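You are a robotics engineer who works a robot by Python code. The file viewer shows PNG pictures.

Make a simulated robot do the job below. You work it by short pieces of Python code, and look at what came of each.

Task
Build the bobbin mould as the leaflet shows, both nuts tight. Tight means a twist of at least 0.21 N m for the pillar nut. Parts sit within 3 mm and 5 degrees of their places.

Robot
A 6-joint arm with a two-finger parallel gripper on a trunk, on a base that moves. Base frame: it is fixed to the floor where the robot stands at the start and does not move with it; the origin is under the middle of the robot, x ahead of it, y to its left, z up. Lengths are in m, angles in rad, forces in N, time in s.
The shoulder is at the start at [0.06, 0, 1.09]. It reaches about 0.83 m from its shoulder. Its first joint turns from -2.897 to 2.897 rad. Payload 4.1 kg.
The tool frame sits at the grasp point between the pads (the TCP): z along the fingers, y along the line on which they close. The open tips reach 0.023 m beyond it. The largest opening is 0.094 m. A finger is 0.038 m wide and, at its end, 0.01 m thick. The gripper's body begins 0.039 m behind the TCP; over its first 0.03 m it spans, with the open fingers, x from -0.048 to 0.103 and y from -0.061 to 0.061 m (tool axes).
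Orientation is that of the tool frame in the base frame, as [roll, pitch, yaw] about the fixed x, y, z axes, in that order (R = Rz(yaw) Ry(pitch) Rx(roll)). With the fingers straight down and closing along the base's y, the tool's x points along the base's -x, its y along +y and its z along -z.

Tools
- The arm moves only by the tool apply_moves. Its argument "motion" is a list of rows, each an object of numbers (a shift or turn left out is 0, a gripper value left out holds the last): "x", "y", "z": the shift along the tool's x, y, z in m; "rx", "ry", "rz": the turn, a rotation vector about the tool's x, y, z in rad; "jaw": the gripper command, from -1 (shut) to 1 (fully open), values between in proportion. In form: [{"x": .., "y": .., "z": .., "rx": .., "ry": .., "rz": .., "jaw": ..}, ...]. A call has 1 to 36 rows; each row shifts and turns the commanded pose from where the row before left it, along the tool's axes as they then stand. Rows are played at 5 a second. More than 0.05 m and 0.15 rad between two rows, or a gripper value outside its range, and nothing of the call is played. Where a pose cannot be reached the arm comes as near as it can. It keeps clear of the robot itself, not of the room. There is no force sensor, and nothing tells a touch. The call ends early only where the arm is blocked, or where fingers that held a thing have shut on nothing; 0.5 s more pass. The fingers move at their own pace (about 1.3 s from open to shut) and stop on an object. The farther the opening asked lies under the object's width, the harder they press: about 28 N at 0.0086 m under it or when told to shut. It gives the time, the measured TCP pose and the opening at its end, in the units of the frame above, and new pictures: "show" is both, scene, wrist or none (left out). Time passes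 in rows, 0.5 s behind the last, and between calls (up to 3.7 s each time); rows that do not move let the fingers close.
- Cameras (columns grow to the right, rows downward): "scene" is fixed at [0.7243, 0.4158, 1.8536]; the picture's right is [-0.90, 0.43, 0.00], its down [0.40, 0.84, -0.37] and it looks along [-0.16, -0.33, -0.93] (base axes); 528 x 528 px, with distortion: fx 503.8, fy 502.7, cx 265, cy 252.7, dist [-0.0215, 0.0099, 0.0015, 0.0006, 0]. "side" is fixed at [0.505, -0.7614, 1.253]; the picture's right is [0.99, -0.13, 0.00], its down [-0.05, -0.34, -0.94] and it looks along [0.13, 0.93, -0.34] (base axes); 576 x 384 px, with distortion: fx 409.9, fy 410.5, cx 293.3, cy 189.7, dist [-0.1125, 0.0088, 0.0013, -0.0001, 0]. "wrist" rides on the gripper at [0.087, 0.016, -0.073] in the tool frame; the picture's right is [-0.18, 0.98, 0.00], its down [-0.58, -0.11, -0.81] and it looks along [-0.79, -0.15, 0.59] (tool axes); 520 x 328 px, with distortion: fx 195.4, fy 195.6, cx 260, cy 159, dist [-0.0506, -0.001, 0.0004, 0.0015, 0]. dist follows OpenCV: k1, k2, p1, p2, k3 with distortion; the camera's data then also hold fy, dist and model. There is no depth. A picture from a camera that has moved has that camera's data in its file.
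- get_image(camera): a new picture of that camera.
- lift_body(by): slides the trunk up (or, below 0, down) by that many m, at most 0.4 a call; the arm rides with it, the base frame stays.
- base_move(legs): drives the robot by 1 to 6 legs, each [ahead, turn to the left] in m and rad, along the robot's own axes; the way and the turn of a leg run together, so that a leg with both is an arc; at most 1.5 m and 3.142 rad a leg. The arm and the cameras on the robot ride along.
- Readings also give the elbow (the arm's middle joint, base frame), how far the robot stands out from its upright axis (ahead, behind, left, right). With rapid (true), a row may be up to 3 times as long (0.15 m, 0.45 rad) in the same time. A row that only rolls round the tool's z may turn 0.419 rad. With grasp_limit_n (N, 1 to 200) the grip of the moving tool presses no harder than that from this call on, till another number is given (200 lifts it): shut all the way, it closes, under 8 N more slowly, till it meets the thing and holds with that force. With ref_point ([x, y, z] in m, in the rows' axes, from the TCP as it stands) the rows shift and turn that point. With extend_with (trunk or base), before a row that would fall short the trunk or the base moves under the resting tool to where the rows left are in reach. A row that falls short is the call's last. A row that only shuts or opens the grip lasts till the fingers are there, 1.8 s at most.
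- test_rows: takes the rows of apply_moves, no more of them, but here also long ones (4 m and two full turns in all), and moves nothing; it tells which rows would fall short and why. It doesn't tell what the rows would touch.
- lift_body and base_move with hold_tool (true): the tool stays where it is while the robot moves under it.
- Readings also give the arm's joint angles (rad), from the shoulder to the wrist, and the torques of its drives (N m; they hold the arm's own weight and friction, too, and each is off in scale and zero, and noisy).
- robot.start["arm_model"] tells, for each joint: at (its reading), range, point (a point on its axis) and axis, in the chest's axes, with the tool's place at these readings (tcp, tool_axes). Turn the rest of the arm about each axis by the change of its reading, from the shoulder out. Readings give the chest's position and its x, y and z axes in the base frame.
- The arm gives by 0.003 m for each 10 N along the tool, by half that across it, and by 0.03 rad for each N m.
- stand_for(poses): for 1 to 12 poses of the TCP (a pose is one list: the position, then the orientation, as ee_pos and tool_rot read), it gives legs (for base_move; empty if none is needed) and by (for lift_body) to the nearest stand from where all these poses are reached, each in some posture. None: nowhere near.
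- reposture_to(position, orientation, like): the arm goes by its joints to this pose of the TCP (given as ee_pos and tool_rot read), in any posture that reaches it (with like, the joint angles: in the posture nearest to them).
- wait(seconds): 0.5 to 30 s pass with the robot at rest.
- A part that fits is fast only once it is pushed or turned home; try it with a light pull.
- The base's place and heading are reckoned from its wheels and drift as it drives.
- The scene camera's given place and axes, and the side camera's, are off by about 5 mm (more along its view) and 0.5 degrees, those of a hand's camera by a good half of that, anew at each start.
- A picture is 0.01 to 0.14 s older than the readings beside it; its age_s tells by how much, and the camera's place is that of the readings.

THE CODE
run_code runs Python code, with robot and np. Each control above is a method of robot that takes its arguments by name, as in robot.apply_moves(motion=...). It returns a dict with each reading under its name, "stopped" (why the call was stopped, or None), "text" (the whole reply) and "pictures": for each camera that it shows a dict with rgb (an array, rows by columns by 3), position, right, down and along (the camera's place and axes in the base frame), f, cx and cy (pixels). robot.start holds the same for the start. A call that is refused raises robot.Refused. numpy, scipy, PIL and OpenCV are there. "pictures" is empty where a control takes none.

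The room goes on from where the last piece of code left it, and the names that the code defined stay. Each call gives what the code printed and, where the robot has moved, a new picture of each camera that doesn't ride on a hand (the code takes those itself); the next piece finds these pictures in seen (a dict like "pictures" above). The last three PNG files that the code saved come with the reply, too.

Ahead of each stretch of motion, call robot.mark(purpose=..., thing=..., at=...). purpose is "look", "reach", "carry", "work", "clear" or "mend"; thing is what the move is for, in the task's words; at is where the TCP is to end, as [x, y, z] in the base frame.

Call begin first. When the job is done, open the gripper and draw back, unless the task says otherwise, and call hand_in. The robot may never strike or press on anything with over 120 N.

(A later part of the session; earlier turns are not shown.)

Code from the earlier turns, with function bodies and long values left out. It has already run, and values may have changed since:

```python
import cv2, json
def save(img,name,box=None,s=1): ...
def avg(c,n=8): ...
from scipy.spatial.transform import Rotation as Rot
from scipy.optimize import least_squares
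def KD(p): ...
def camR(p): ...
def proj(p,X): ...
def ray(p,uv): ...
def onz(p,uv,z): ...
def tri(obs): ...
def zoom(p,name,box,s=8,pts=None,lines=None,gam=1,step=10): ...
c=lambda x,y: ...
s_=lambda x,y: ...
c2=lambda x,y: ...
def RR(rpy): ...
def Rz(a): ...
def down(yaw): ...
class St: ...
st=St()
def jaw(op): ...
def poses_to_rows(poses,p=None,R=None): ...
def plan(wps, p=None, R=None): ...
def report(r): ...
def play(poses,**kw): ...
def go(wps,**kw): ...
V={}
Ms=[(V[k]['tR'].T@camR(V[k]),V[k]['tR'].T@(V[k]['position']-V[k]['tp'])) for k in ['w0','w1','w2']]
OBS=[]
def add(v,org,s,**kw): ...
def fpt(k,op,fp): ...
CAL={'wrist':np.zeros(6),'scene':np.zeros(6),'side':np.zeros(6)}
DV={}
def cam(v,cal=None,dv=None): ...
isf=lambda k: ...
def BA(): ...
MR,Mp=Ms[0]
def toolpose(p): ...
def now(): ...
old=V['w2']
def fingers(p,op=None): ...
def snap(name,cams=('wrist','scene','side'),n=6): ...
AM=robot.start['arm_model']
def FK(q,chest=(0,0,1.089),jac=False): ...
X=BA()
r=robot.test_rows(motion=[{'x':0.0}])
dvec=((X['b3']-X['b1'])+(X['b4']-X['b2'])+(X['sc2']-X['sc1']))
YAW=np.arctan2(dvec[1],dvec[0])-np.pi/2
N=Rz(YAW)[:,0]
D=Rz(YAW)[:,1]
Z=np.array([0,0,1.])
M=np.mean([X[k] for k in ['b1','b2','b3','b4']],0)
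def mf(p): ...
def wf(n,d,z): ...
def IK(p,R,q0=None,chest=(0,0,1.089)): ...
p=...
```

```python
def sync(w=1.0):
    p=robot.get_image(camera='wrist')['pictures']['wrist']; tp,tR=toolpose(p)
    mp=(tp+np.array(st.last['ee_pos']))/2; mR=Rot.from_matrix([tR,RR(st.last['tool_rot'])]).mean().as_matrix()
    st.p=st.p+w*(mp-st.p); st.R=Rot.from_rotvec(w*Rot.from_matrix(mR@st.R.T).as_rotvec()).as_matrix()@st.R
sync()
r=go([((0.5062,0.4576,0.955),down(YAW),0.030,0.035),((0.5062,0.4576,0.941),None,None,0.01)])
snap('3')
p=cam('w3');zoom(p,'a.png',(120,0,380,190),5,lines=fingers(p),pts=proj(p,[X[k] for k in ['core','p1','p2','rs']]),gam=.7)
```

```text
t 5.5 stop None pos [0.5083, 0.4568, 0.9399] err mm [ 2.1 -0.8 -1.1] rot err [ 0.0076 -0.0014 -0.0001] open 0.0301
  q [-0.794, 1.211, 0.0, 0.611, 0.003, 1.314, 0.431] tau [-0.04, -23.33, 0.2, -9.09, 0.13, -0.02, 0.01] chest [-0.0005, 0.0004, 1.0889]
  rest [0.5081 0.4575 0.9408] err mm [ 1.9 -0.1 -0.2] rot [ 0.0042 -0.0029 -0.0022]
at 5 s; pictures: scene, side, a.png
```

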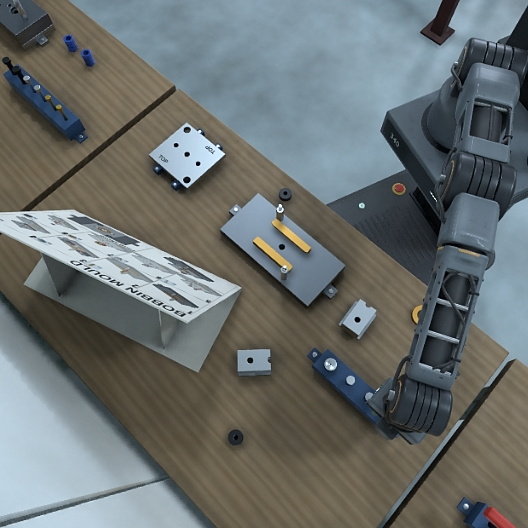

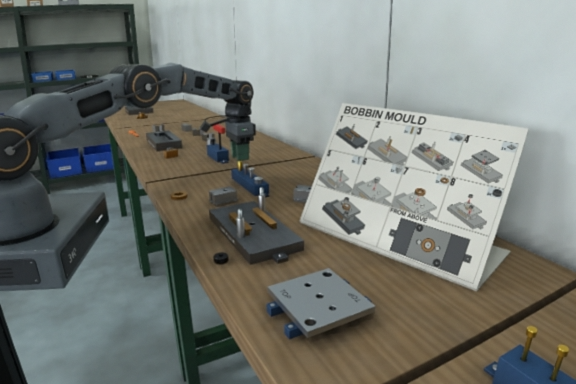

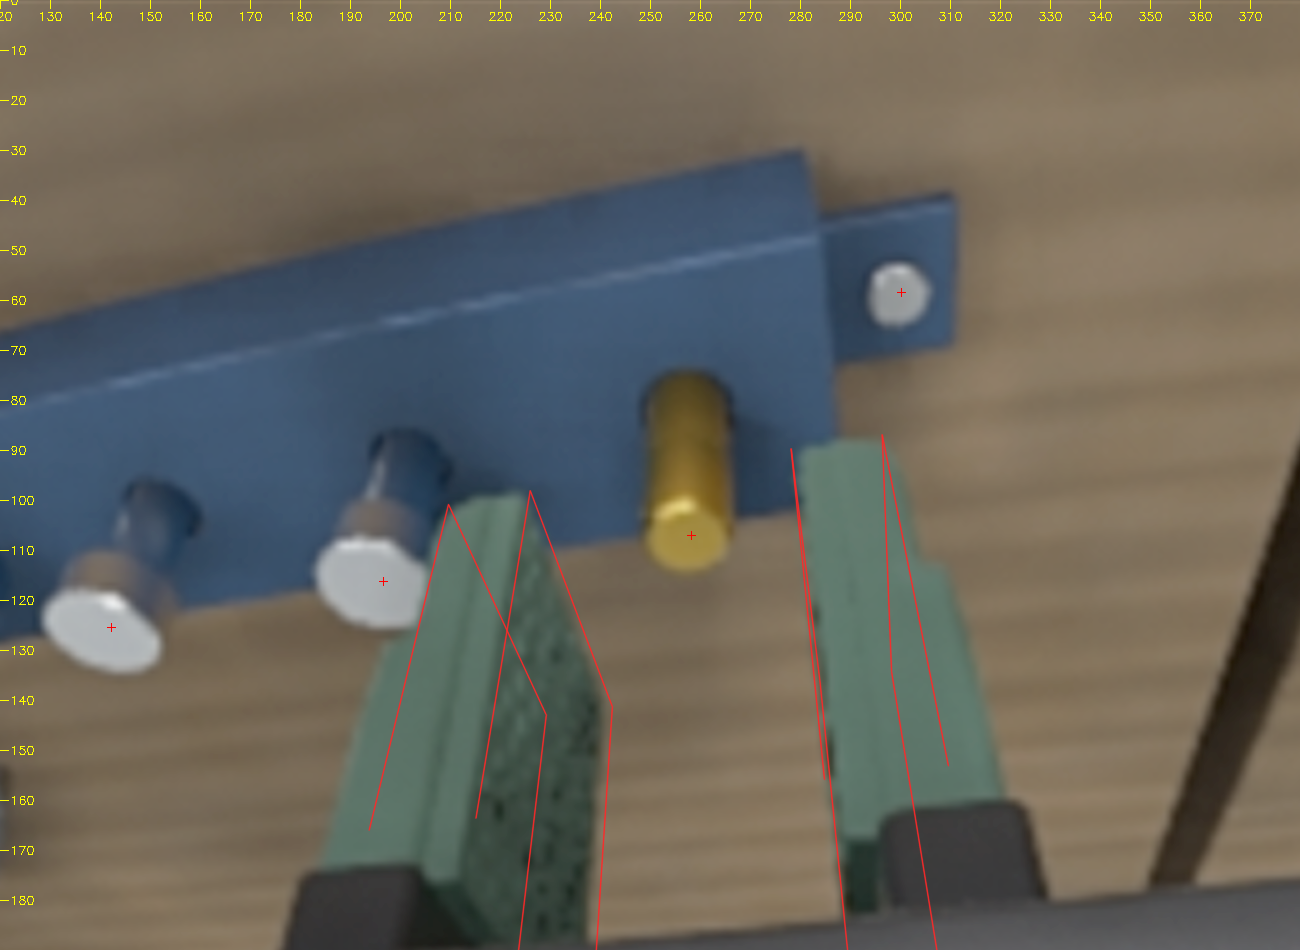

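```python
add('w3',(120,0),5,core=(686,537),p2=(374,582),p1=(102,631),rs=(898,296),fLn=(523,494),fRn=(799,450))
import inspect
def BA(show=True,sp=0.0006,sr=0.0015):
    names=sorted({k for v,k,u in OBS if not isf(k) and sum(o[1]==k for o in OBS)>1})
    obs=[o for o in OBS if (isf(o[1]) or o[1] in names) and o[:2] not in [('w0','fRf'),('c0','b1')]]
    ws=sorted({v for v,k,u in obs if v[0]=='w'})
    X0=[tri([(cam(v),u) for v,k,u in obs if k==n])[0] for n in names]
    def un(x):
        cal={'wrist':x[:6],'scene':x[6:12],'side':x[12:18]}; fp=x[18:21]
        dv={w:x[21+6*i:27+6*i] for i,w in enumerate(ws)}
        return cal,fp,dv,dict(zip(names,x[21+6*len(ws):].reshape(-1,3)))
    byv={v:[o for o in obs if o[0]==v] for v in sorted({o[0] for o in obs})}; obs=[o for v in byv for o in byv[v]]
    def f(x):
        cal,fp,dv,X=un(x); r=[]
        for v,os_ in byv.items():
            p=cam(v,cal,dv)
            Y=[p['tp']+p['tR']@fpt(k,p['op'],fp) if isf(k) else X[k] for _,k,u in os_]
            r+=list(((proj(p,Y)-[o[2] for o in os_])/np.array([[0.7 if isf(o[1]) else 0.35] for o in os_])).ravel())
        r+=list(cal['wrist']/[.003,.003,.004,.005,.005,.005])+list(cal['scene']/[.005,.005,.008,.009,.009,.009])+list(cal['side']/[.005,.005,.008,.009,.009,.009])+list(fp/[0.0005,.001,.0005])
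        for w in ws: r+=list(dv[w]/[sp,sp,sp,sr,sr,sr])
        for g in (['b1','b2','b3','b4','hole'],['pc1','pc2','pc3','pc4','plc'],['p1','p2'],['s1hole','s2hole']):
            z=np.array([X[k][2] for k in g]); r+=list((z-z.mean())/0.0002)
        return np.array(r)
    s=least_squares(f,np.r_[np.zeros(21+6*len(ws)),np.ravel(X0)],loss='soft_l1',x_scale=0.001)
    cal,fp,dv,X=un(s.x); sd=np.sqrt(np.diag(np.linalg.inv(s.jac.T@s.jac)))
    print(cal,fp,sd[:6]); r=f(s.x)
    for w in ws: print(w,dv[w]*1e3)
    for i,(v,k,u) in enumerate(obs):
        if np.abs(r[2*i:2*i+2]).max()>1.8: print('res',v,k,r[2*i:2*i+2])
    if show:
        for k,e in un(sd)[3].items(): print(k,X[k],np.round(mf(X[k])*1e3,1))
    CAL.update(cal); DV.update(dv); return X
X=BA()
def intool(p,Y): return p['tR'].T@(np.array(Y)-p['tp'])
def circ(c,r,ax=Z,n=48):
    ax=np.array(ax,float);a=np.cross(ax,[0,1,0.01]);a/=np.linalg.norm(a);b=np.cross(ax,a)
    t=np.linspace(0,2*np.pi,n+1)[:,None]; return np.array(c)+r*(np.cos(t)*a+np.sin(t)*b)
p=cam('w3');print(intool(p,X['core']))
L=[circ(X['core'],0.005),circ(X['core']-0.026*Z,0.006),circ(X['p2'],0.008),circ(X['p2']-0.008*Z,0.008),circ(X['p2']-0.026*Z,0.005),circ(X['p1'],0.008)]
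zoom(p,'a.png',(120,60,290,145),8,lines=[proj(p,l) for l in L],gam=.7)
```

```text
{'wrist': array([ 0.0011,  0.0009,  0.0034,  0.0006,  0.0062, -0.0015]), 'scene': array([-0.0001,  0.0002, -0.0028, -0.0028, -0.0049,  0.0055]), 'side': array([ 0.    ,  0.0006,  0.0034, -0.001 ,  0.0014,  0.0078])} [-0.0002  0.0009 -0.    ] [0.0004 0.0006 0.0009 0.0026 0.0026 0.0017]
w0 [ 0.0151  0.3591 -0.1693 -0.0466  0.3041  0.2007]
w1 [ 0.2495 -0.2068  0.5088 -0.0554 -0.7272  0.1646]
w2 [-0.1393 -0.4337 -0.0461  0.2665  0.2455 -0.3087]
w3 [-0.1088  0.2812 -0.442   0.0295  0.2281  0.2638]
res w0 pc4 [-2.2109 -0.3864]
b1 [ 0.5155 -0.0659  0.8724] [ -58.6 -124.4    0.4]
b2 [ 0.6253 -0.0241  0.8724] [  58.9 -124.6    0.3]
b3 [0.426  0.1661 0.8724] [-59.5 124.2   0.4]
b4 [0.5366 0.209  0.8725] [ 59.1 124.8   0.5]
bush [0.5539 0.3318 0.8915] [119.1 233.5  19.4]
core [0.5059 0.4571 0.9085] [118.9 367.6  36.5]
hole [0.5253 0.0704 0.8725] [-0.8 -0.6  0.4]
p1 [0.5372 0.3752 0.9083] [119.  280.   36.2]
p2 [0.5212 0.416  0.9083] [118.6 323.7  36.2]
pc1 [ 0.5851 -0.3068  0.877 ] [ -79.5 -374.4    4.9]
pc2 [ 0.5384 -0.1879  0.877 ] [ -80.8 -246.6    4.9]
pc3 [ 0.6504 -0.1447  0.877 ] [  39.3 -246.2    5. ]
pc4 [ 0.6969 -0.2641  0.877 ] [  40.2 -374.4    4.9]
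plA [ 0.592  -0.287   0.8773] [ -66.  -358.2    5.3]
plB [ 0.6432 -0.165   0.8774] [  25.3 -262.5    5.3]
plc [ 0.6177 -0.2259  0.877 ] [ -20.3 -310.4    5. ]
plm [ 0.6307 -0.2594  0.8774] [ -20.  -346.3    5.4]
plp [ 0.605  -0.192   0.8775] [ -20.  -274.2    5.4]
rs [0.4935 0.4891 0.8565] [118.8 401.9 -15.6]
s1a [0.4926 0.272  0.8824] [ 40.5 199.4  10.4]
s1b [0.4762 0.3066 0.8823] [ 37.5 237.6  10.3]
s1hole [0.4627 0.2782 0.8814] [ 14.7 215.8   9.3]
s2hole [0.6865 0.257  0.8814] [216.2 116.2   9.3]
sc1 [ 0.574  -0.0578  0.8624] [  -1.1 -137.7   -9.6]
sc2 [0.4762 0.1982 0.8617] [ -1.2 136.3 -10.3]
[ 0.0023 -0.      0.0319]
at 5 s; pictures: a.png
```

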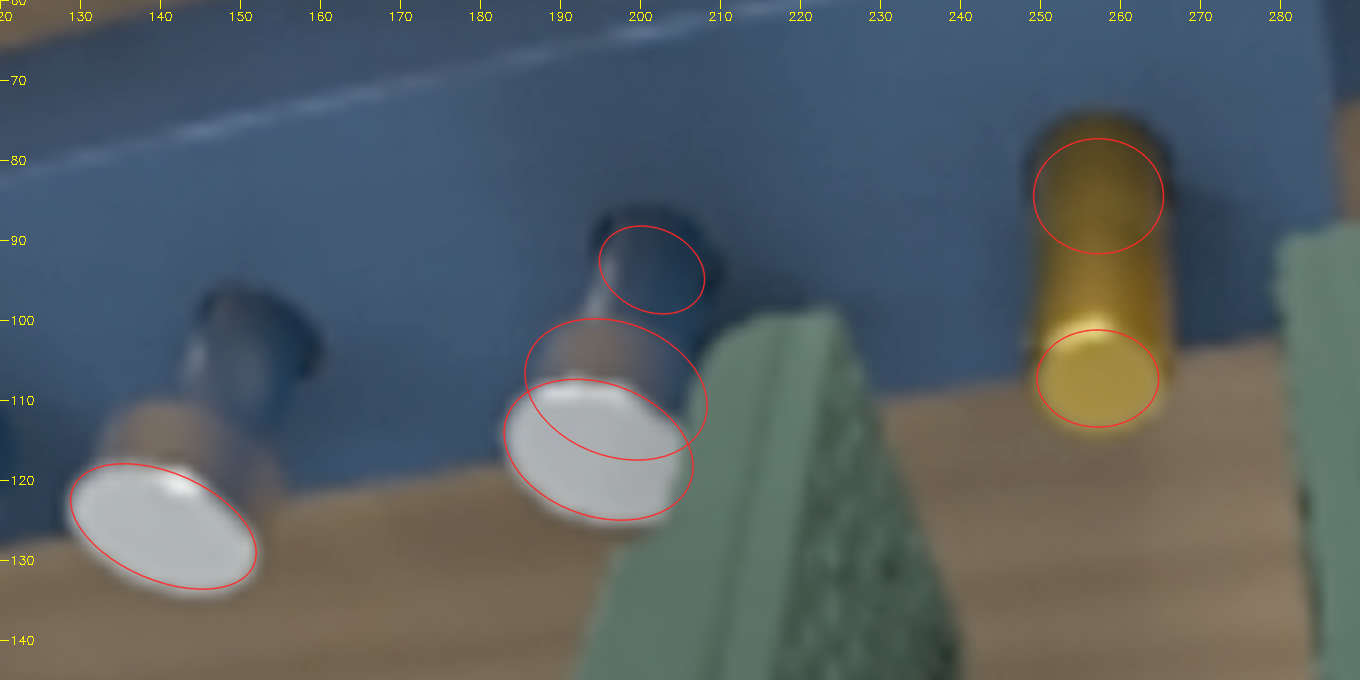

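```python
p=cam('w3'); st.p=p['tp'].copy(); st.R=p['tR'].copy()
g=X['core']+0.007*Z
poses=plan([(g,down(YAW),None,0.0125)])
poses+= [(g,down(YAW),None),(g,down(YAW),0.0)]
r=play(poses)
snap('4')
robot.mark(purpose='carry',thing='core pin',at=list(M+0.039*Z))
r=go([(g+0.012*Z,None,None,0.006),(g+0.06*Z,None,None,0.016)])
snap('5')
a=zoom(V['w4'],None,(200,30,320,150),5,gam=.7);b=zoom(V['w5'],None,(200,30,320,150),5,gam=.7)
save(np.hstack([a,b]),'a.png')
zoom(V['s5'],'b.png',(215,115,275,185),12,gam=.7)
```

```text
t 7.2 stop None pos [0.5074, 0.4563, 0.9148] err mm [ 1.5 -0.8 -0.7] rot err [-0.0026  0.0022 -0.0031] open 0.0107
  q [-0.798, 1.243, 0.0, 0.625, 0.0, 1.276, 0.435] tau [-0.34, -22.88, 0.3, -9.39, 0.11, 0.09, 0.03] chest [-0.0004, 0.0005, 1.0888]
  rest [0.5068 0.458  0.9142] err mm [ 0.9  0.9 -1.3] rot [-0.0034  0.002  -0.0032]
t 8.7 stop None pos [0.5075, 0.4554, 0.9745] err mm [ 1.6 -1.7 -1. ] rot err [-0.0026  0.0022 -0.0031] open 0.0107
  q [-0.796, 1.171, 0.0, 0.583, 0.0, 1.391, 0.433] tau [-0.4, -22.8, 0.26, -10.18, 0.1, 0.2, 0.01] chest [-0.0003, 0.0006, 1.0888]
  rest [0.5064 0.4574 0.9755] err mm [ 0.5  0.3 -0. ] rot [-0.0031  0.0033 -0.0026]
at 9 s; pictures: scene, side, a.png, b.png
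```

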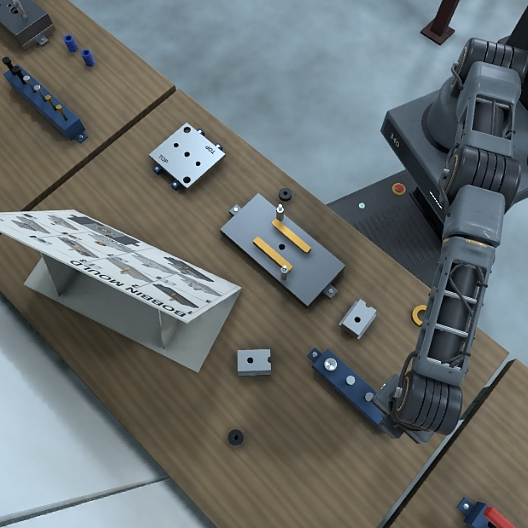

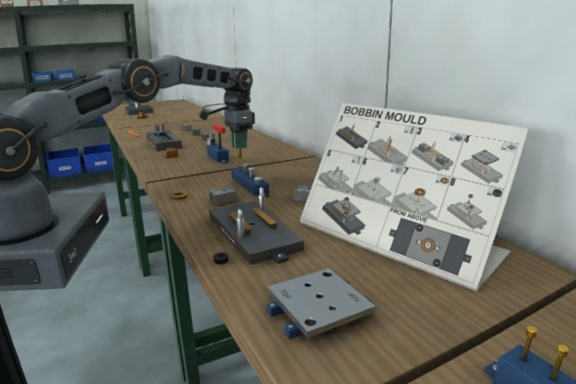

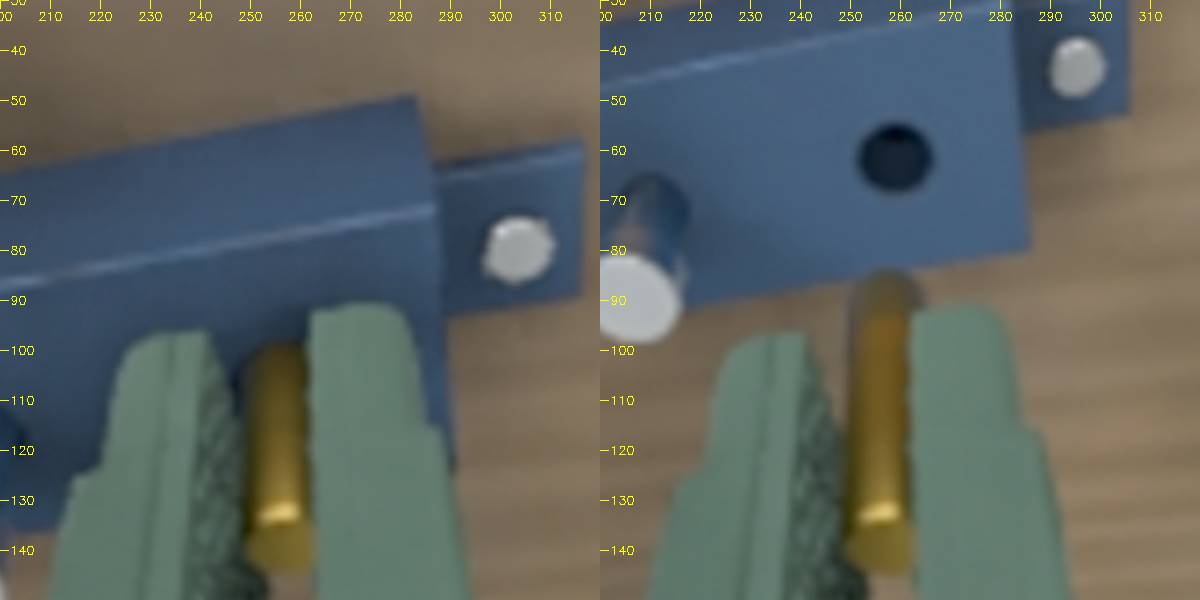

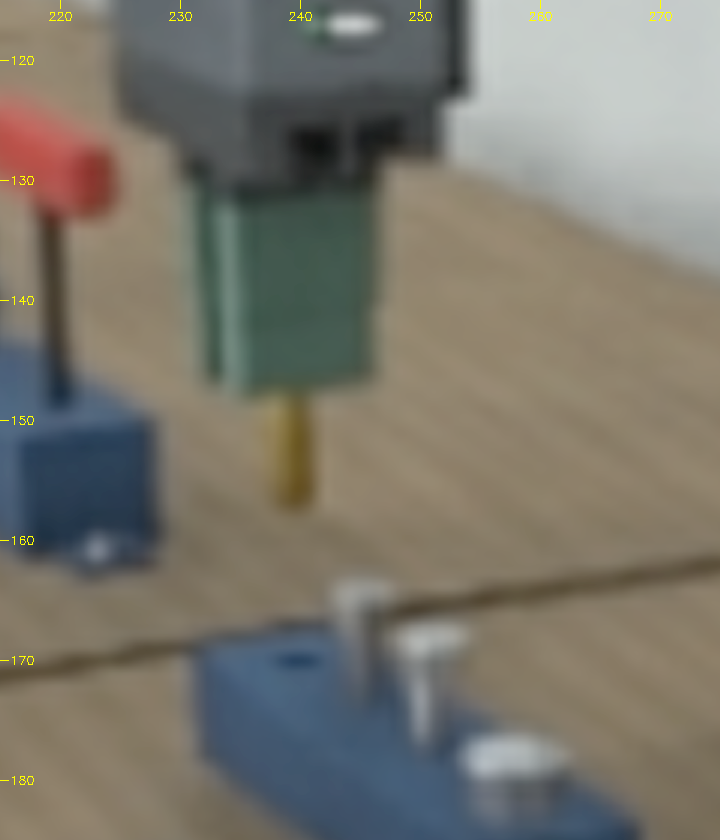

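```python
M=(np.mean([X[k] for k in ['b1','b2','b3','b4']],0)+X['hole'])/2; print(M)
r=go([(wf(0.005,0.03,0.10),None,None,0.045),(wf(0,0,0.075),None,None,0.025),(wf(0,0,0.058),None,None,0.01)],show='wrist')
print(toolpose(r['pictures']['wrist'])[0])
snap('6')
p=cam('w6');zoom(p,'a.png',(130,0,390,190),5,gam=.6,pts=proj(p,[M]))
p=cam('s6');zoom(p,'b.png',(225,175,285,235),14,gam=.7,pts=proj(p,[M,p['tp']+p['tR'][:,2]*0.053]),lines=fingers(p))
```

```text
[0.5256 0.0709 0.8724]
t 11.5 stop None pos [0.527, 0.0713, 0.9285] err mm [ 1.4  0.4 -1.9] rot err [ 0.0004  0.0001 -0.0021] open 0.0107
  q [-0.152, 0.625, 0.0, 1.742, 0.002, 0.775, -0.213] tau [-0.16, -16.73, 0.35, -7.02, 0.13, 0.03, -0.01] chest [-0.0005, 0.0004, 1.0889]
[0.5276 0.0727 0.93  ]
  rest [0.5276 0.0727 0.93  ] err mm [ 2.   1.9 -0.5] rot [ 0.0015 -0.0015 -0.0022]
at 11 s; pictures: scene, side, a.png, b.png
```

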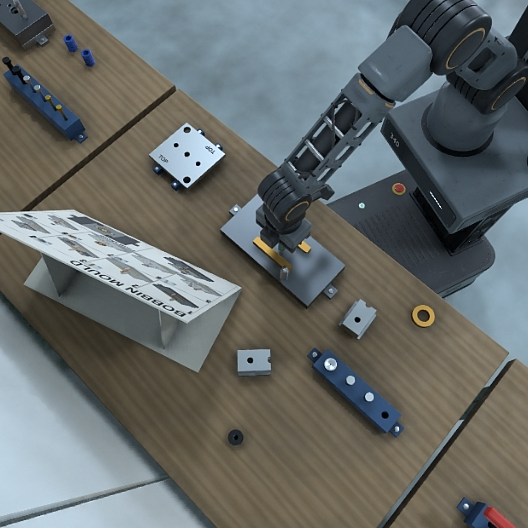

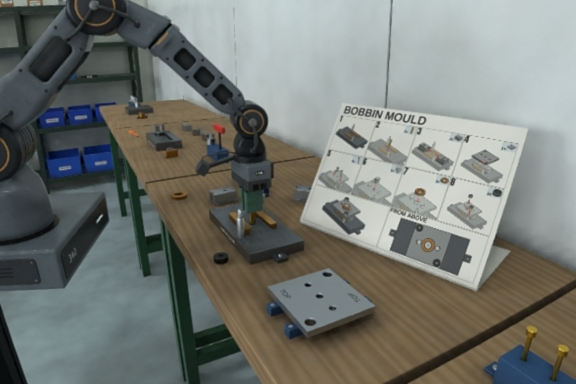

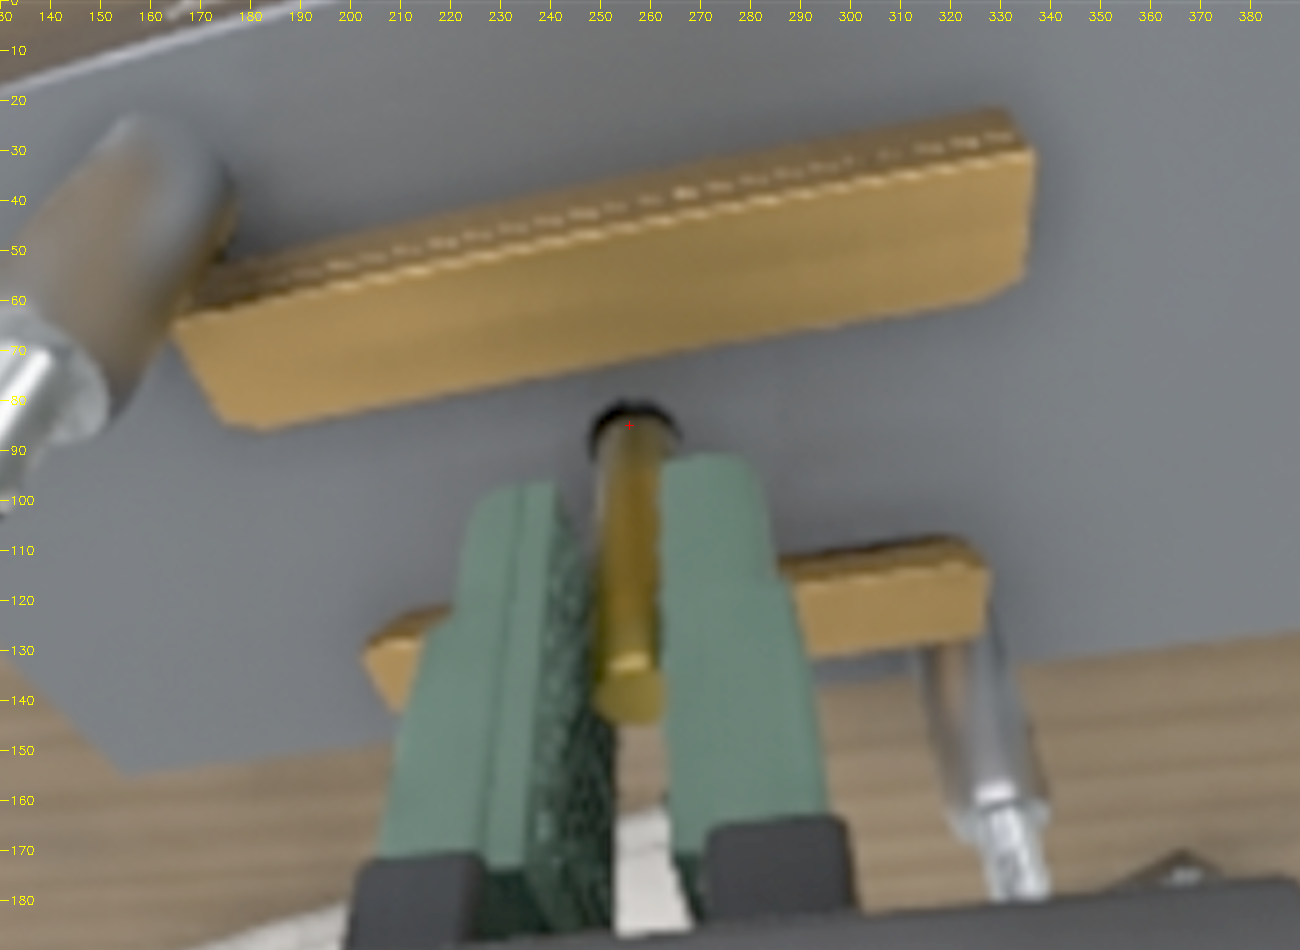

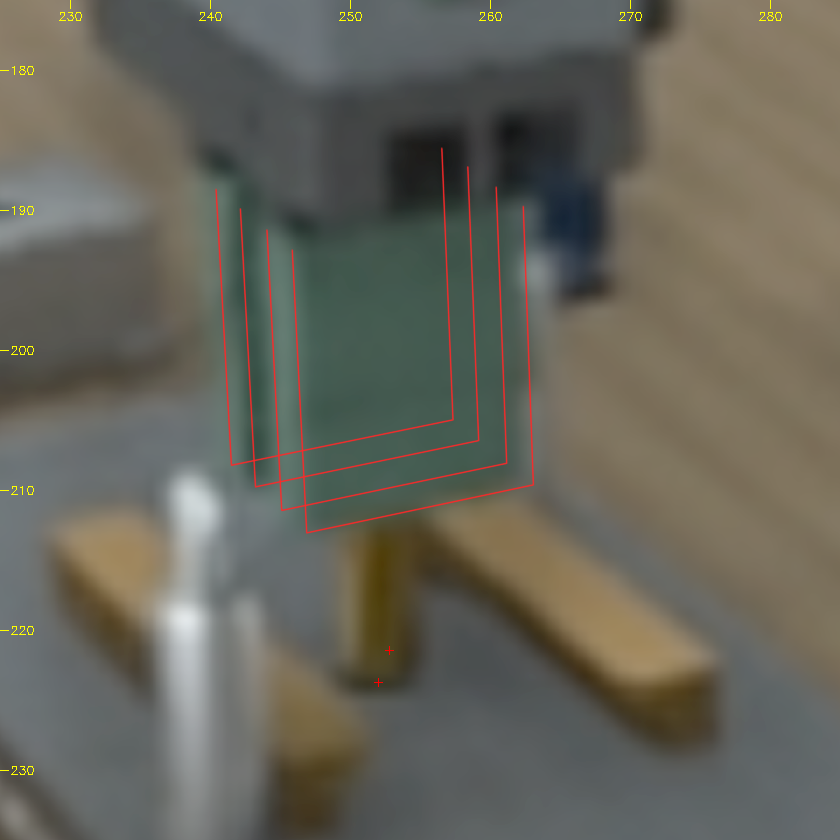

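```python
from scipy.ndimage import map_coordinates, gaussian_filter
def seg(a,b,n=12,m=0.08):
    a=np.array(a,float);b=np.array(b,float);return a+(b-a)*np.linspace(m,1-m,n)[:,None]
def arc(c,r,a0,a1,n=16):
    t=np.radians(np.linspace(a0,a1,n));return np.array(c)+r*np.c_[np.cos(t),np.sin(t),0*t]
def findedge(p,uv,rng=2.5):
    if 'lin' not in p: p['lin']=p['rgb'].astype(float)
    t=np.gradient(uv,axis=0);t/=np.linalg.norm(t,axis=1)[:,None];n=np.c_[-t[:,1],t[:,0]]
    s=np.arange(-rng-0.5,rng+0.51,0.1);prof=0
    for k in (-0.7,0,0.7):
        q=uv[:,None,:]+n[:,None,:]*s[None,:,None]+k*t[:,None,:]
        prof=prof+np.stack([map_coordinates(p['lin'][...,c_],[q[...,1],q[...,0]],order=1,mode='nearest') for c_ in range(3)],-1)/3
    g=np.linalg.norm(prof[:,10:]-prof[:,:-10],axis=2);g=gaussian_filter(g,(0,3));ss=s[5:-5]
    i=g.argmax(1);gm=g.max(1);h,w=p['rgb'].shape[:2]
    ok=(i>0)&(i<len(ss)-1)&(gm>3)&(uv[:,0]>2)&(uv[:,0]<w-3)&(uv[:,1]>2)&(uv[:,1]<h-3)
    return uv+n*ss[i][:,None],n,ok
def edgefit(model,x0,sig,rngs=(3,2,1.5),verbose=True):
    # model(x) -> list of (camera, Nx3 curve)
    x0=np.array(x0,float);sig=np.array(sig,float);x=x0.copy();cache={}
    for rng in rngs:
        E=[]
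        for p,c_ in model(x):
            q=cache.setdefault(id(p['rgb']),{'rgb':p['rgb']});E.append(findedge(q,proj(p,c_),rng))
        def f(x): return np.concatenate([(((proj(p,c_)-e)*n).sum(1)*ok)/0.3 for (p,c_),(e,n,ok) in zip(model(x),E)]+[(x-x0)/sig])
        s=least_squares(f,x,loss='soft_l1',x_scale=sig);x=s.x
    if verbose: print('fit',x,'\n sd',np.sqrt(np.diag(np.linalg.inv(s.jac.T@s.jac))),'rms px',0.3*np.sqrt(np.mean(s.fun**2)))
    return x
def toolcam(v):
    p=cam(v);q=dict(p);q['position']=intool(p,p['position']);q['right'],q['down'],q['along']=(p['tR'].T@camR(p)).T;q['tp']=np.zeros(3);q['tR']=np.eye(3);return q
add('w6',(130,0),5,b2=(127,773),hole=(635,441),g1=(173,327),g2=(1036,155),g3=(261,431),g4=(985,297),g5=(985,637))
add('w1',(100,0),4,g1=(425,281),g2=(790,214),g3=(456,329),g4=(772,271),g5=(792,433),g6=(501,477))
add('c0',(210,180),8,g1=(526,305),g2=(806,543),g6=(338,487))
add('w4',(200,30),5,rs=(519,249),core=(281,546));add('w5',(80,30),5,rs=(1078,68))
X=BA(False)
p=cam('w6');q=toolcam('w6')
for k in ['hole','g1','g2','g3','g4','g5','g6','b1','b2','b3','b4']: print(k,np.round(mf(X[k])*1e3,1))
h=intool(p,X['hole']);print('hole in tool',h,'core top in tool',intool(cam('w4'),X['core']))
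xh=edgefit(lambda x:[(q,arc((x[0],x[1],h[2]),x[2],-85,75))],[h[0],h[1],0.0068],[.002,.002,.001],(2,1.5,1.2))
ct=intool(cam('w4'),X['core'])
zoom(q,'a.png',(235,70,280,150),12,gam=.6,lines=[proj(q,l) for l in [arc((xh[0],xh[1],h[2]),xh[2],0,360,40),arc(ct,0.005,0,360,40),arc(ct+[0,0,0.046],0.005,0,360,40),arc(ct+[0,0,0.045],0.006,0,360,40)]])
```

```text
{'wrist': array([ 0.001 ,  0.0007,  0.0033, -0.0008,  0.0075, -0.0016]), 'scene': array([ 0.0002,  0.0005, -0.0027, -0.0029, -0.0052,  0.005 ]), 'side': array([-0.    ,  0.0003,  0.0044, -0.0006,  0.0016,  0.0058])} [-0.0002  0.0009 -0.    ] [0.0003 0.0006 0.0009 0.0025 0.0024 0.0016]
w0 [ 0.1577  0.626  -0.1361  0.1684  0.1595  0.0479]
w1 [ 0.5634 -0.0186  0.711   0.1305 -0.7235  0.2775]
w2 [ 0.0194 -0.3359  0.1494  0.1874  0.0842 -0.1855]
w3 [ 0.0787  0.4312 -0.1822  0.0879  0.139   0.2222]
w4 [-0.2384  0.2321 -0.075   0.022   0.0687  0.0325]
w5 [-0.0206 -0.3103 -0.076  -0.2216  0.0092  0.0261]
w6 [-0.9471 -0.683  -0.652  -0.2051  0.0982 -0.0257]
res w0 pc4 [-2.1321 -0.4783]
hole [0.5 0.2 0.6]
g1 [-35.1 -48.8  15.8]
g2 [-34.9  50.4  14.2]
g3 [-20.1 -45.   16.3]
g4 [-22.5  45.   18.8]
g5 [31.  49.1 20.7]
g6 [ 37.  -49.6  16. ]
b1 [ -57.6 -123.7    0.4]
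b2 [  59.9 -123.8    0.4]
b3 [-58.8 124.5   0.5]
b4 [ 60.  125.5   0.5]
hole in tool [ 0.0009 -0.0007  0.0563] core top in tool [ 0.0009 -0.0007  0.0053]
fit [ 0.0003 -0.0008  0.007 ] 
 sd [0.0002 0.0001 0.0002] rms px 0.10975204871107885
at 11 s; pictures: a.png
```

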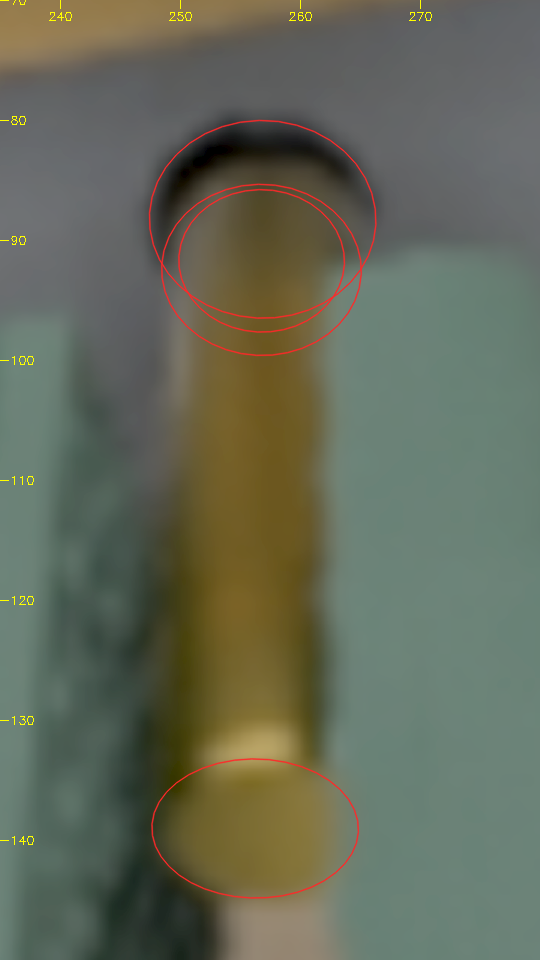

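```python
def gibmodel(x,views):
    n0,d0,z0,ya,gi,go_,gh,gl,bw,bl=x[:10]
    T=lambda P:np.array(P)@Rz(YAW+ya).T+wf(n0,d0,z0)
    out=[]
    for v in views:
        p=CS[v];E=[]
        if v=='w6': E=[seg((-gi,-.043,gh),(-gi,.043,gh),20),seg((-go_,gl,gh),(-gi-.003,gl,gh),5),seg((-go_,-gl,gh),(-gi-.003,-gl,gh),5),seg((go_,.018,gh),(go_,.038,gh),6),seg((bw,.06,0),(bw,.12,0),10),seg((bw,-.12,0),(bw,-.075,0),10),seg((-.05,-bl,0),(.055,-bl,0),10),seg((-.04,bl,0),(.055,bl,0),10)]
        if v=='w1': E=[seg((-gi,-.043,gh),(-gi,.043,gh),20),seg((go_,-.045,gh),(go_,.038,gh),16),seg((bw,-.11,0),(bw,.03,0),16),seg((-.055,-bl,0),(.0,-bl,0),8),seg((-.055,bl,0),(0,bl,0),8),seg((-bw,.05,0),(-bw,.12,0),8),seg((-bw,-.12,0),(-bw,-.06,0),8)]
        if v=='c0': E=[seg((gi,-.043,gh),(gi,.043,gh),16),seg((-go_,-.03,gh),(-go_,.048,gh),16),seg((-gi,-.043,gh),(-gi,.043,gh),16),seg((go_,-.048,gh),(go_,.03,gh),16),seg((-bw,-.12,0),(-bw,-.07,0),8),seg((-bw,-.02,0),(-bw,.12,0),16),seg((bw,-.12,0),(bw,.12,0),24),seg((-.055,-bl,0),(.055,-bl,0),14),seg((-.055,bl,0),(.055,bl,0),14)]
        if v=='s0': E=[seg((go_,-.048,gh),(go_,.02,gh),10),seg((-gi,-.043,gh),(-gi,-.02,gh),4),seg((-.055,-bl,0),(.055,-bl,0),14),seg((bw,-.12,0),(bw,-.03,0),10),seg((gi+.003,gl,gh),(go_,gl,gh),3),seg((-gi-.003,gl,gh),(-go_,gl,gh),3),seg((gi+.003,-gl,gh),(go_,-gl,gh),3),seg((-gi-.003,-gl,gh),(-go_,-gl,gh),3)]
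        out+=[(p,T(e)) for e in E]
    return out
CS={v:cam(v) for v in V}
xg=edgefit(lambda x:gibmodel(x,['w6','w1','c0','s0']),[0.0005,0.0005,0.0005,0,0.0205,0.036,0.015,0.05,0.0595,0.1245],[.002,.002,.002,.01,.003,.003,.003,.003,.002,.002],(2,1.5,1))
ims=[]
for v,b,s in [('w6',(130,0,390,160),4),('w1',(130,0,390,160),4)]: ims.append(zoom(CS[v],None,b,s,lines=[proj(*m) for m in gibmodel(xg,[v])],gam=.7))
save(np.vstack(ims),'a.png')
# slides
def slidemodel(x,which):
    out=[]
    w,l,h=x[6:9]
    for v,i,edges in which:
        cx,cy,ya=x[3*i:3*i+3];T=lambda P:np.array(P)@Rz(ya).T+[cx,cy,h]
        E={'l':seg((-l/2,w/2,0),(l/2,w/2,0)),'r':seg((-l/2,-w/2,0),(l/2,-w/2,0)),'b':seg((-l/2,-w/2,0),(-l/2,w/2,0),8),'f':seg((l/2,-w/2,0),(l/2,-.008,0),4,.2),'g':seg((l/2,w/2,0),(l/2,.008,0),4,.2)}
        out+=[(CS[v],T(E[e])) for e in edges]
    return out
c0=CS['c0'];z_=lambda u:onz(c0,np.array(u)/6+[225,290],0.882)
a1=np.array([z_(u) for u in [(812,52),(909,121),(800,270),(704,198)]]);a2=np.array([z_(u) for u in [(268,351),(272,480),(74,486),(71,357)]])
x0=[]
for a in (a1,a2):
    d=a[0]+a[1]-a[2]-a[3];x0+=[*a.mean(0)[:2],np.arctan2(d[1],d[0])]
xs=edgefit(lambda x:slidemodel(x,[('c0',0,'lrbfg'),('c0',1,'lrbfg'),('w2',0,'lrb')]),x0+[0.039,0.064,0.882],[.003,.003,.05]*2+[.003,.003,.001],(2,1.5,1))
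print(np.degrees(xs[[2,5]]))
```

```text
fit [0.0004 0.0001 0.001  0.0008 0.0204 0.036  0.0144 0.0498 0.0599 0.1248] 
 sd [0.     0.0001 0.0001 0.0006 0.0001 0.0001 0.0001 0.0001 0.0001 0.0001] rms px 0.23115750774343458
fit [ 0.4564  0.2749 -2.6929  0.6802  0.2604  2.7307  0.0396  0.0633  0.8817] 
 sd [0.0001 0.0001 0.0049 0.0002 0.0002 0.0076 0.0002 0.0002 0.0002] rms px 0.21093356730176976
[-154.2945  156.455 ]
at 11 s; pictures: a.png
```

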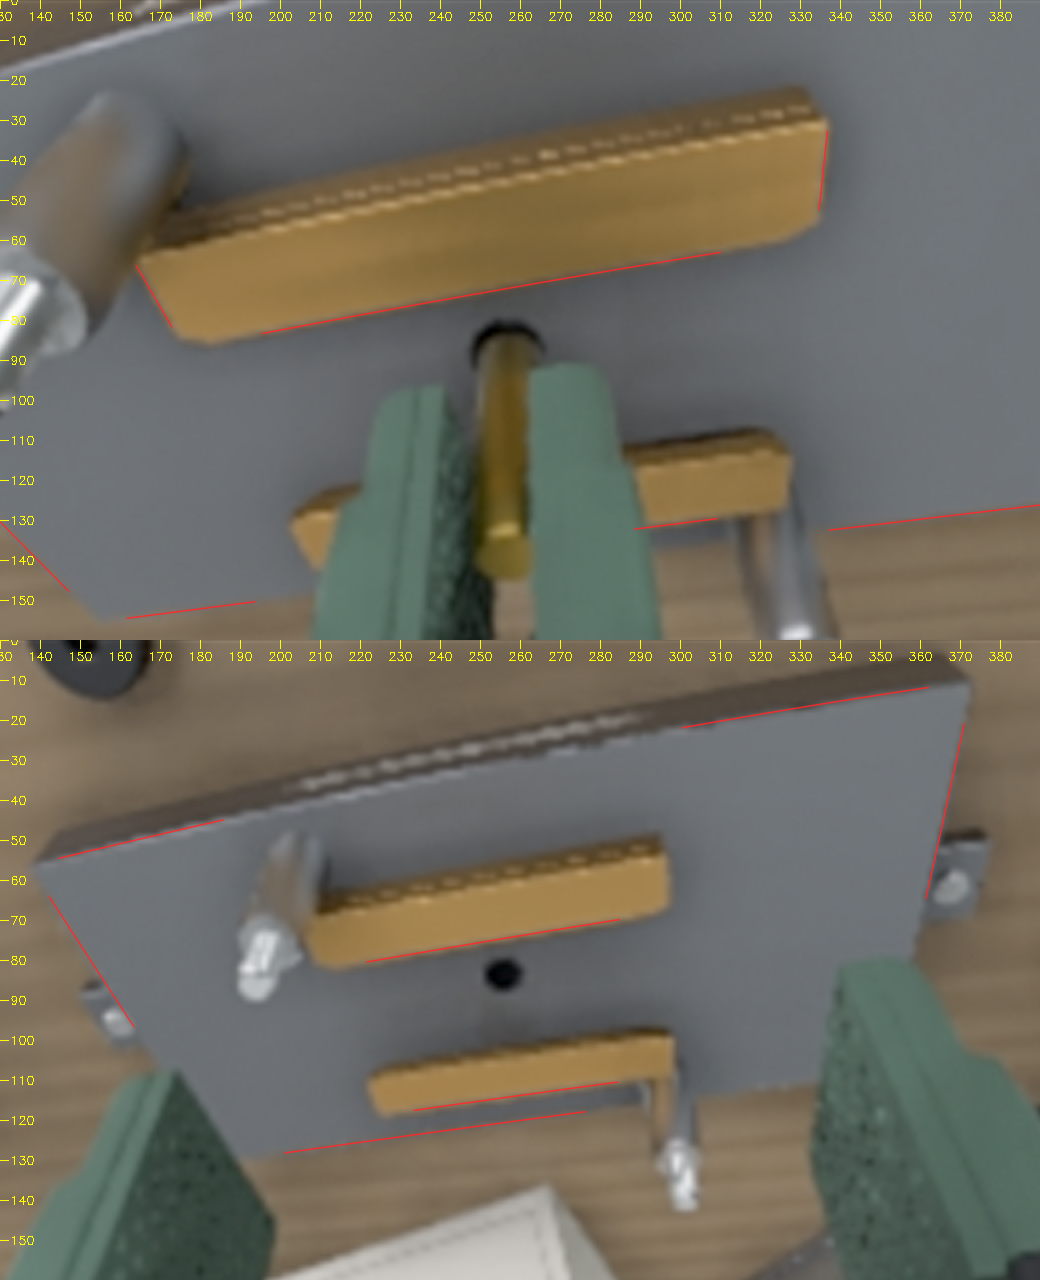

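```python
M=wf(*xg[:3]);YAW+=xg[3];N=Rz(YAW)[:,0];D=Rz(YAW)[:,1];xg[:4]=0;print(M,np.degrees(YAW))
p=cam('w6');st.p=p['tp'].copy();st.R=p['tR'].copy();print(mf(st.p)*1e3)
def force(r,r0):
    J=FK(r['joint angles'],jac=True)[2];dt=np.array(r['joint torques'])-np.array(r0['joint torques'])
    w=np.array([1,.5,0,1,3,3,0]);F=np.linalg.lstsq(J[:3].T*w[:,None],dt*w,rcond=None)[0]
    print('  push (n,d,z) N',np.round(Rz(YAW).T@F,1),'dtau',dt);return F
r0=st.last
robot.mark(purpose='work',thing='core pin',at=list(st.p-0.020*Z))
r=go([(st.p+0.0002*N-0.008*Z,None,None,0.003),(st.p-0.020*Z,None,None,0.004)]);force(r,r0)
snap('7')
def locate(v,edges,rngs=(3,2,1.2),sp=0.0015,sr=0.002,draw=None,verbose=False):
    def mod(x):
        p=cam(v,dv={v:x});return [(p,e) for e in edges]
    DV[v]=edgefit(mod,np.zeros(6),[sp]*3+[sr]*3,rngs,verbose);p=cam(v)
    print('  located',v,'dv',np.round(DV[v]*1e3,1),'tcp in mould',np.round(mf(p['tp'])*1e3,2))
    if draw: zoom(p,draw,(40,0,480,200),3,lines=[proj(p,e) for e in edges],gam=.7,step=20)
    return p
E6=[e for _,e in gibmodel(xg,['w6'])]
locate('w6',E6);p=locate('w7',E6,draw='a.png')
```

```text
[0.5259 0.0711 0.8734] 20.94238758402745
[ 0.9937  0.6654 55.8545]
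t 13.3 stop None pos [0.5275, 0.0713, 0.9102] err mm [ 0.9 -0.8  0.9] rot err [-0.0035  0.0027  0.0001] open 0.0107
  q [-0.15, 0.663, 0.0, 1.745, 0.002, 0.735, -0.213] tau [-0.26, -14.68, 0.55, -5.6, 0.27, -0.2, -0.05] chest [-0.0007, 0.0003, 1.089]
  push (n,d,z) N [ 1.1  0.3 -6. ] dtau [-0.1   2.05  0.2   1.42  0.14 -0.23 -0.04]
  rest [0.5263 0.0712 0.9118] err mm [-0.3 -0.9  2.5] rot [-0.0022  0.0025  0.0004]
  located w6 dv [-0.7 -0.6 -0.7 -0.9 -0.1 -0.3] tcp in mould [ 1.22  0.66 55.78]
  located w7 dv [-0.1  0.1 -0.9  0.3 -0.3 -2.7] tcp in mould [ 0.33  0.15 37.4 ]
at 13 s; pictures: scene, side, a.png
```

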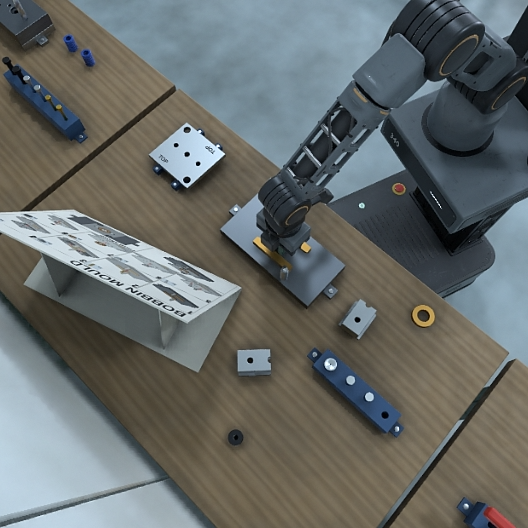

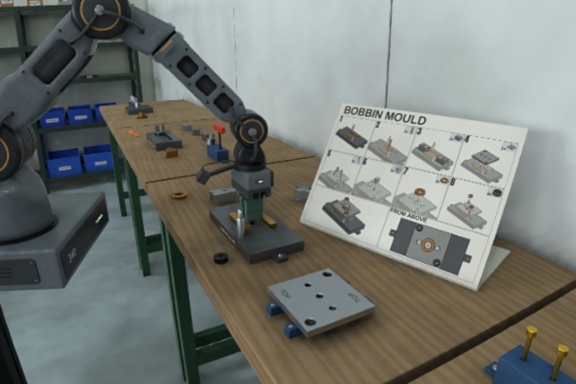

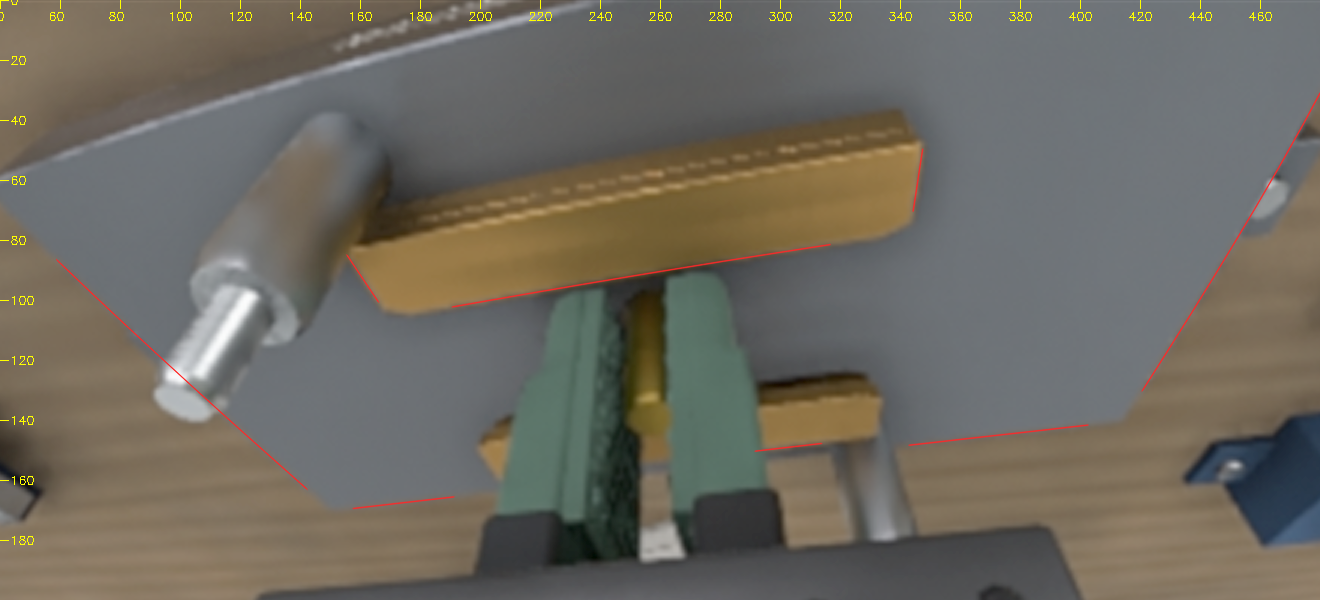

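```python
S1=np.array([xs[0],xs[1],xs[8]+0.0005]);S2=np.array([xs[3],xs[4],xs[8]+0.0005]);Y1=xs[2]+np.pi;Y2=xs[5]-np.pi
robot.mark(purpose='clear',thing='core pin',at=list(wf(0,0,0.085)))
poses=[(st.p,st.R,0.024)]+plan([(wf(0,0,0.085),None,0.062,0.024)])
r=play(poses)
robot.mark(purpose='reach',thing='first slide',at=list(S1+0.009*Z))
r=go([(S1+0.06*Z-0.02*D,down(Y1),None,0.045),(S1+0.04*Z,None,None,0.02)])
snap('8')
CS['w8']=p=cam('w8')
zoom(p,'a.png',(100,0,420,200),4,lines=[proj(*m) for m in slidemodel(xs,[('w8',0,'lrbfg')])],gam=.7,step=20)
```

```text
t 15.0 stop None pos [0.5273, 0.0698, 0.9591] err mm [ 1.4 -1.3  0.7] rot err [-0.0028  0.0008  0.0001] open 0.0613
  q [-0.147, 0.564, 0.0, 1.74, 0.002, 0.838, -0.216] tau [-0.41, -15.96, 0.09, -8.33, 0.05, 0.15, 0.03] chest [-0.0003, 0.0004, 1.0888]
t 17.0 stop None pos [0.4567, 0.2735, 0.9215] err mm [ 0.3 -1.4 -0.7] rot err [-0.0014 -0.0007  0.0029] open 0.0613
  q [-0.606, 0.66, 0.0, 1.705, -0.002, 0.777, 0.155] tau [-0.11, -17.58, 0.59, -6.87, 0.18, 0.02, -0.04] chest [-0.0004, 0.0004, 1.0889]
  rest [0.4554 0.2748 0.9218] err mm [-1.1 -0.2 -0.4] rot [-0.0036 -0.0017  0.0042]
at 17 s; pictures: scene, side, a.png
```

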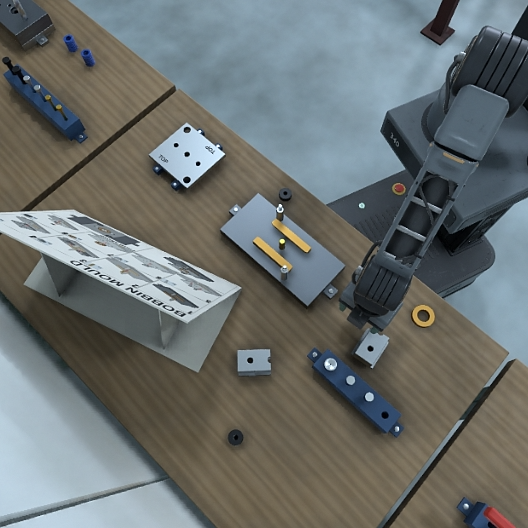

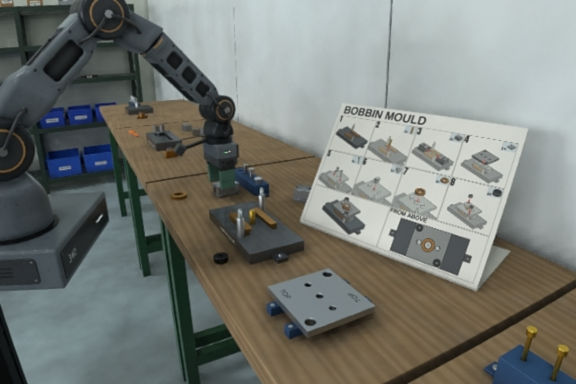

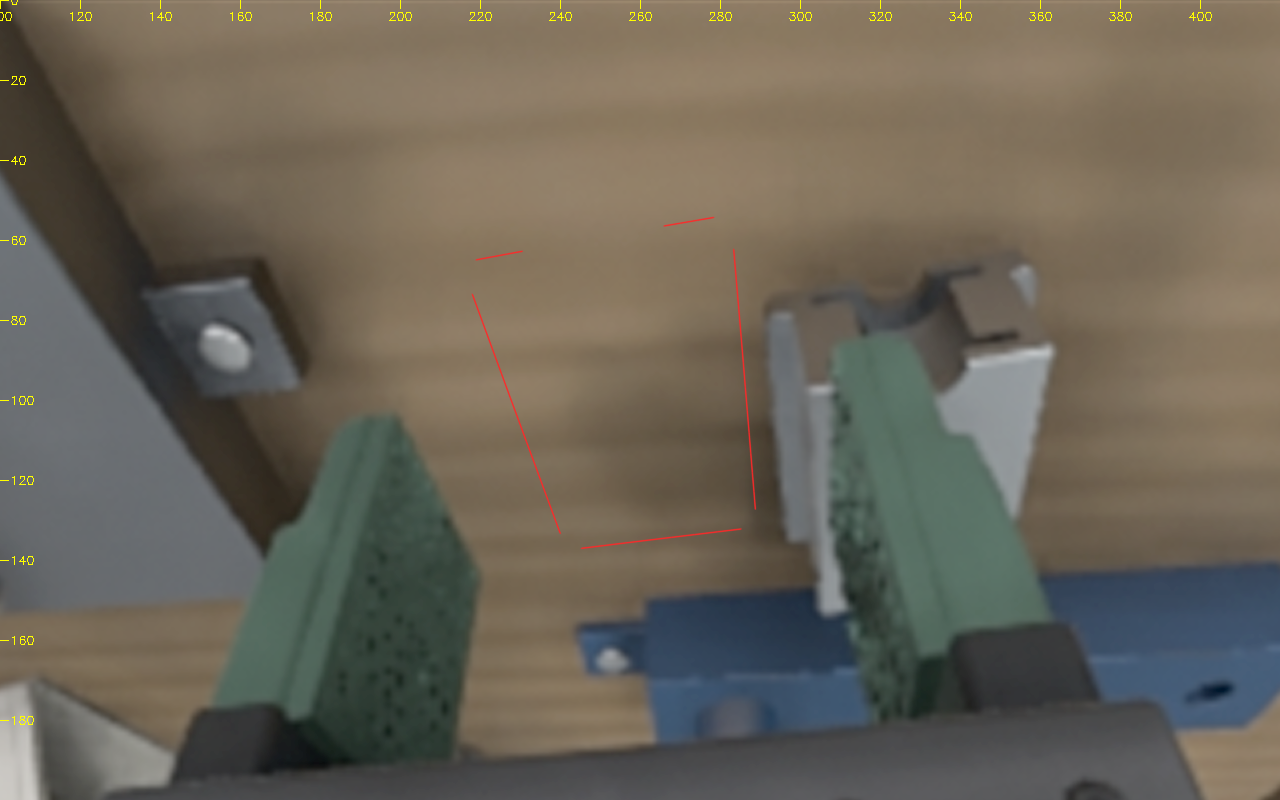

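```python
CS['c8']=c8=cam('c8')
zoom(c8,'a.png',(340,315,410,385),12,gam=.8)
df=np.abs(V['c8']['rgb'].astype(float)-V['c0']['rgb']).max(2);save(np.clip(df*3,0,255).astype(np.uint8),'b.png',None,2)
p=CS['w8'];a=np.array([onz(p,np.array(u)/4+[100,0],0.8822) for u in [(808,388),(1054,344),(820,615)]]);print(a)
ctr=(a[1]+a[2])/2;d=a[0]-a[2];print(ctr,np.degrees(np.arctan2(d[1],d[0])),mf(ctr))
```

```text
[[0.4426 0.3018 0.8822]
 [0.4236 0.3363 0.8822]
 [0.4989 0.3317 0.8822]]
[0.4612 0.334  0.8822] -152.05092972090267 [0.0336 0.2687 0.0088]
at 17 s; pictures: a.png, b.png
```

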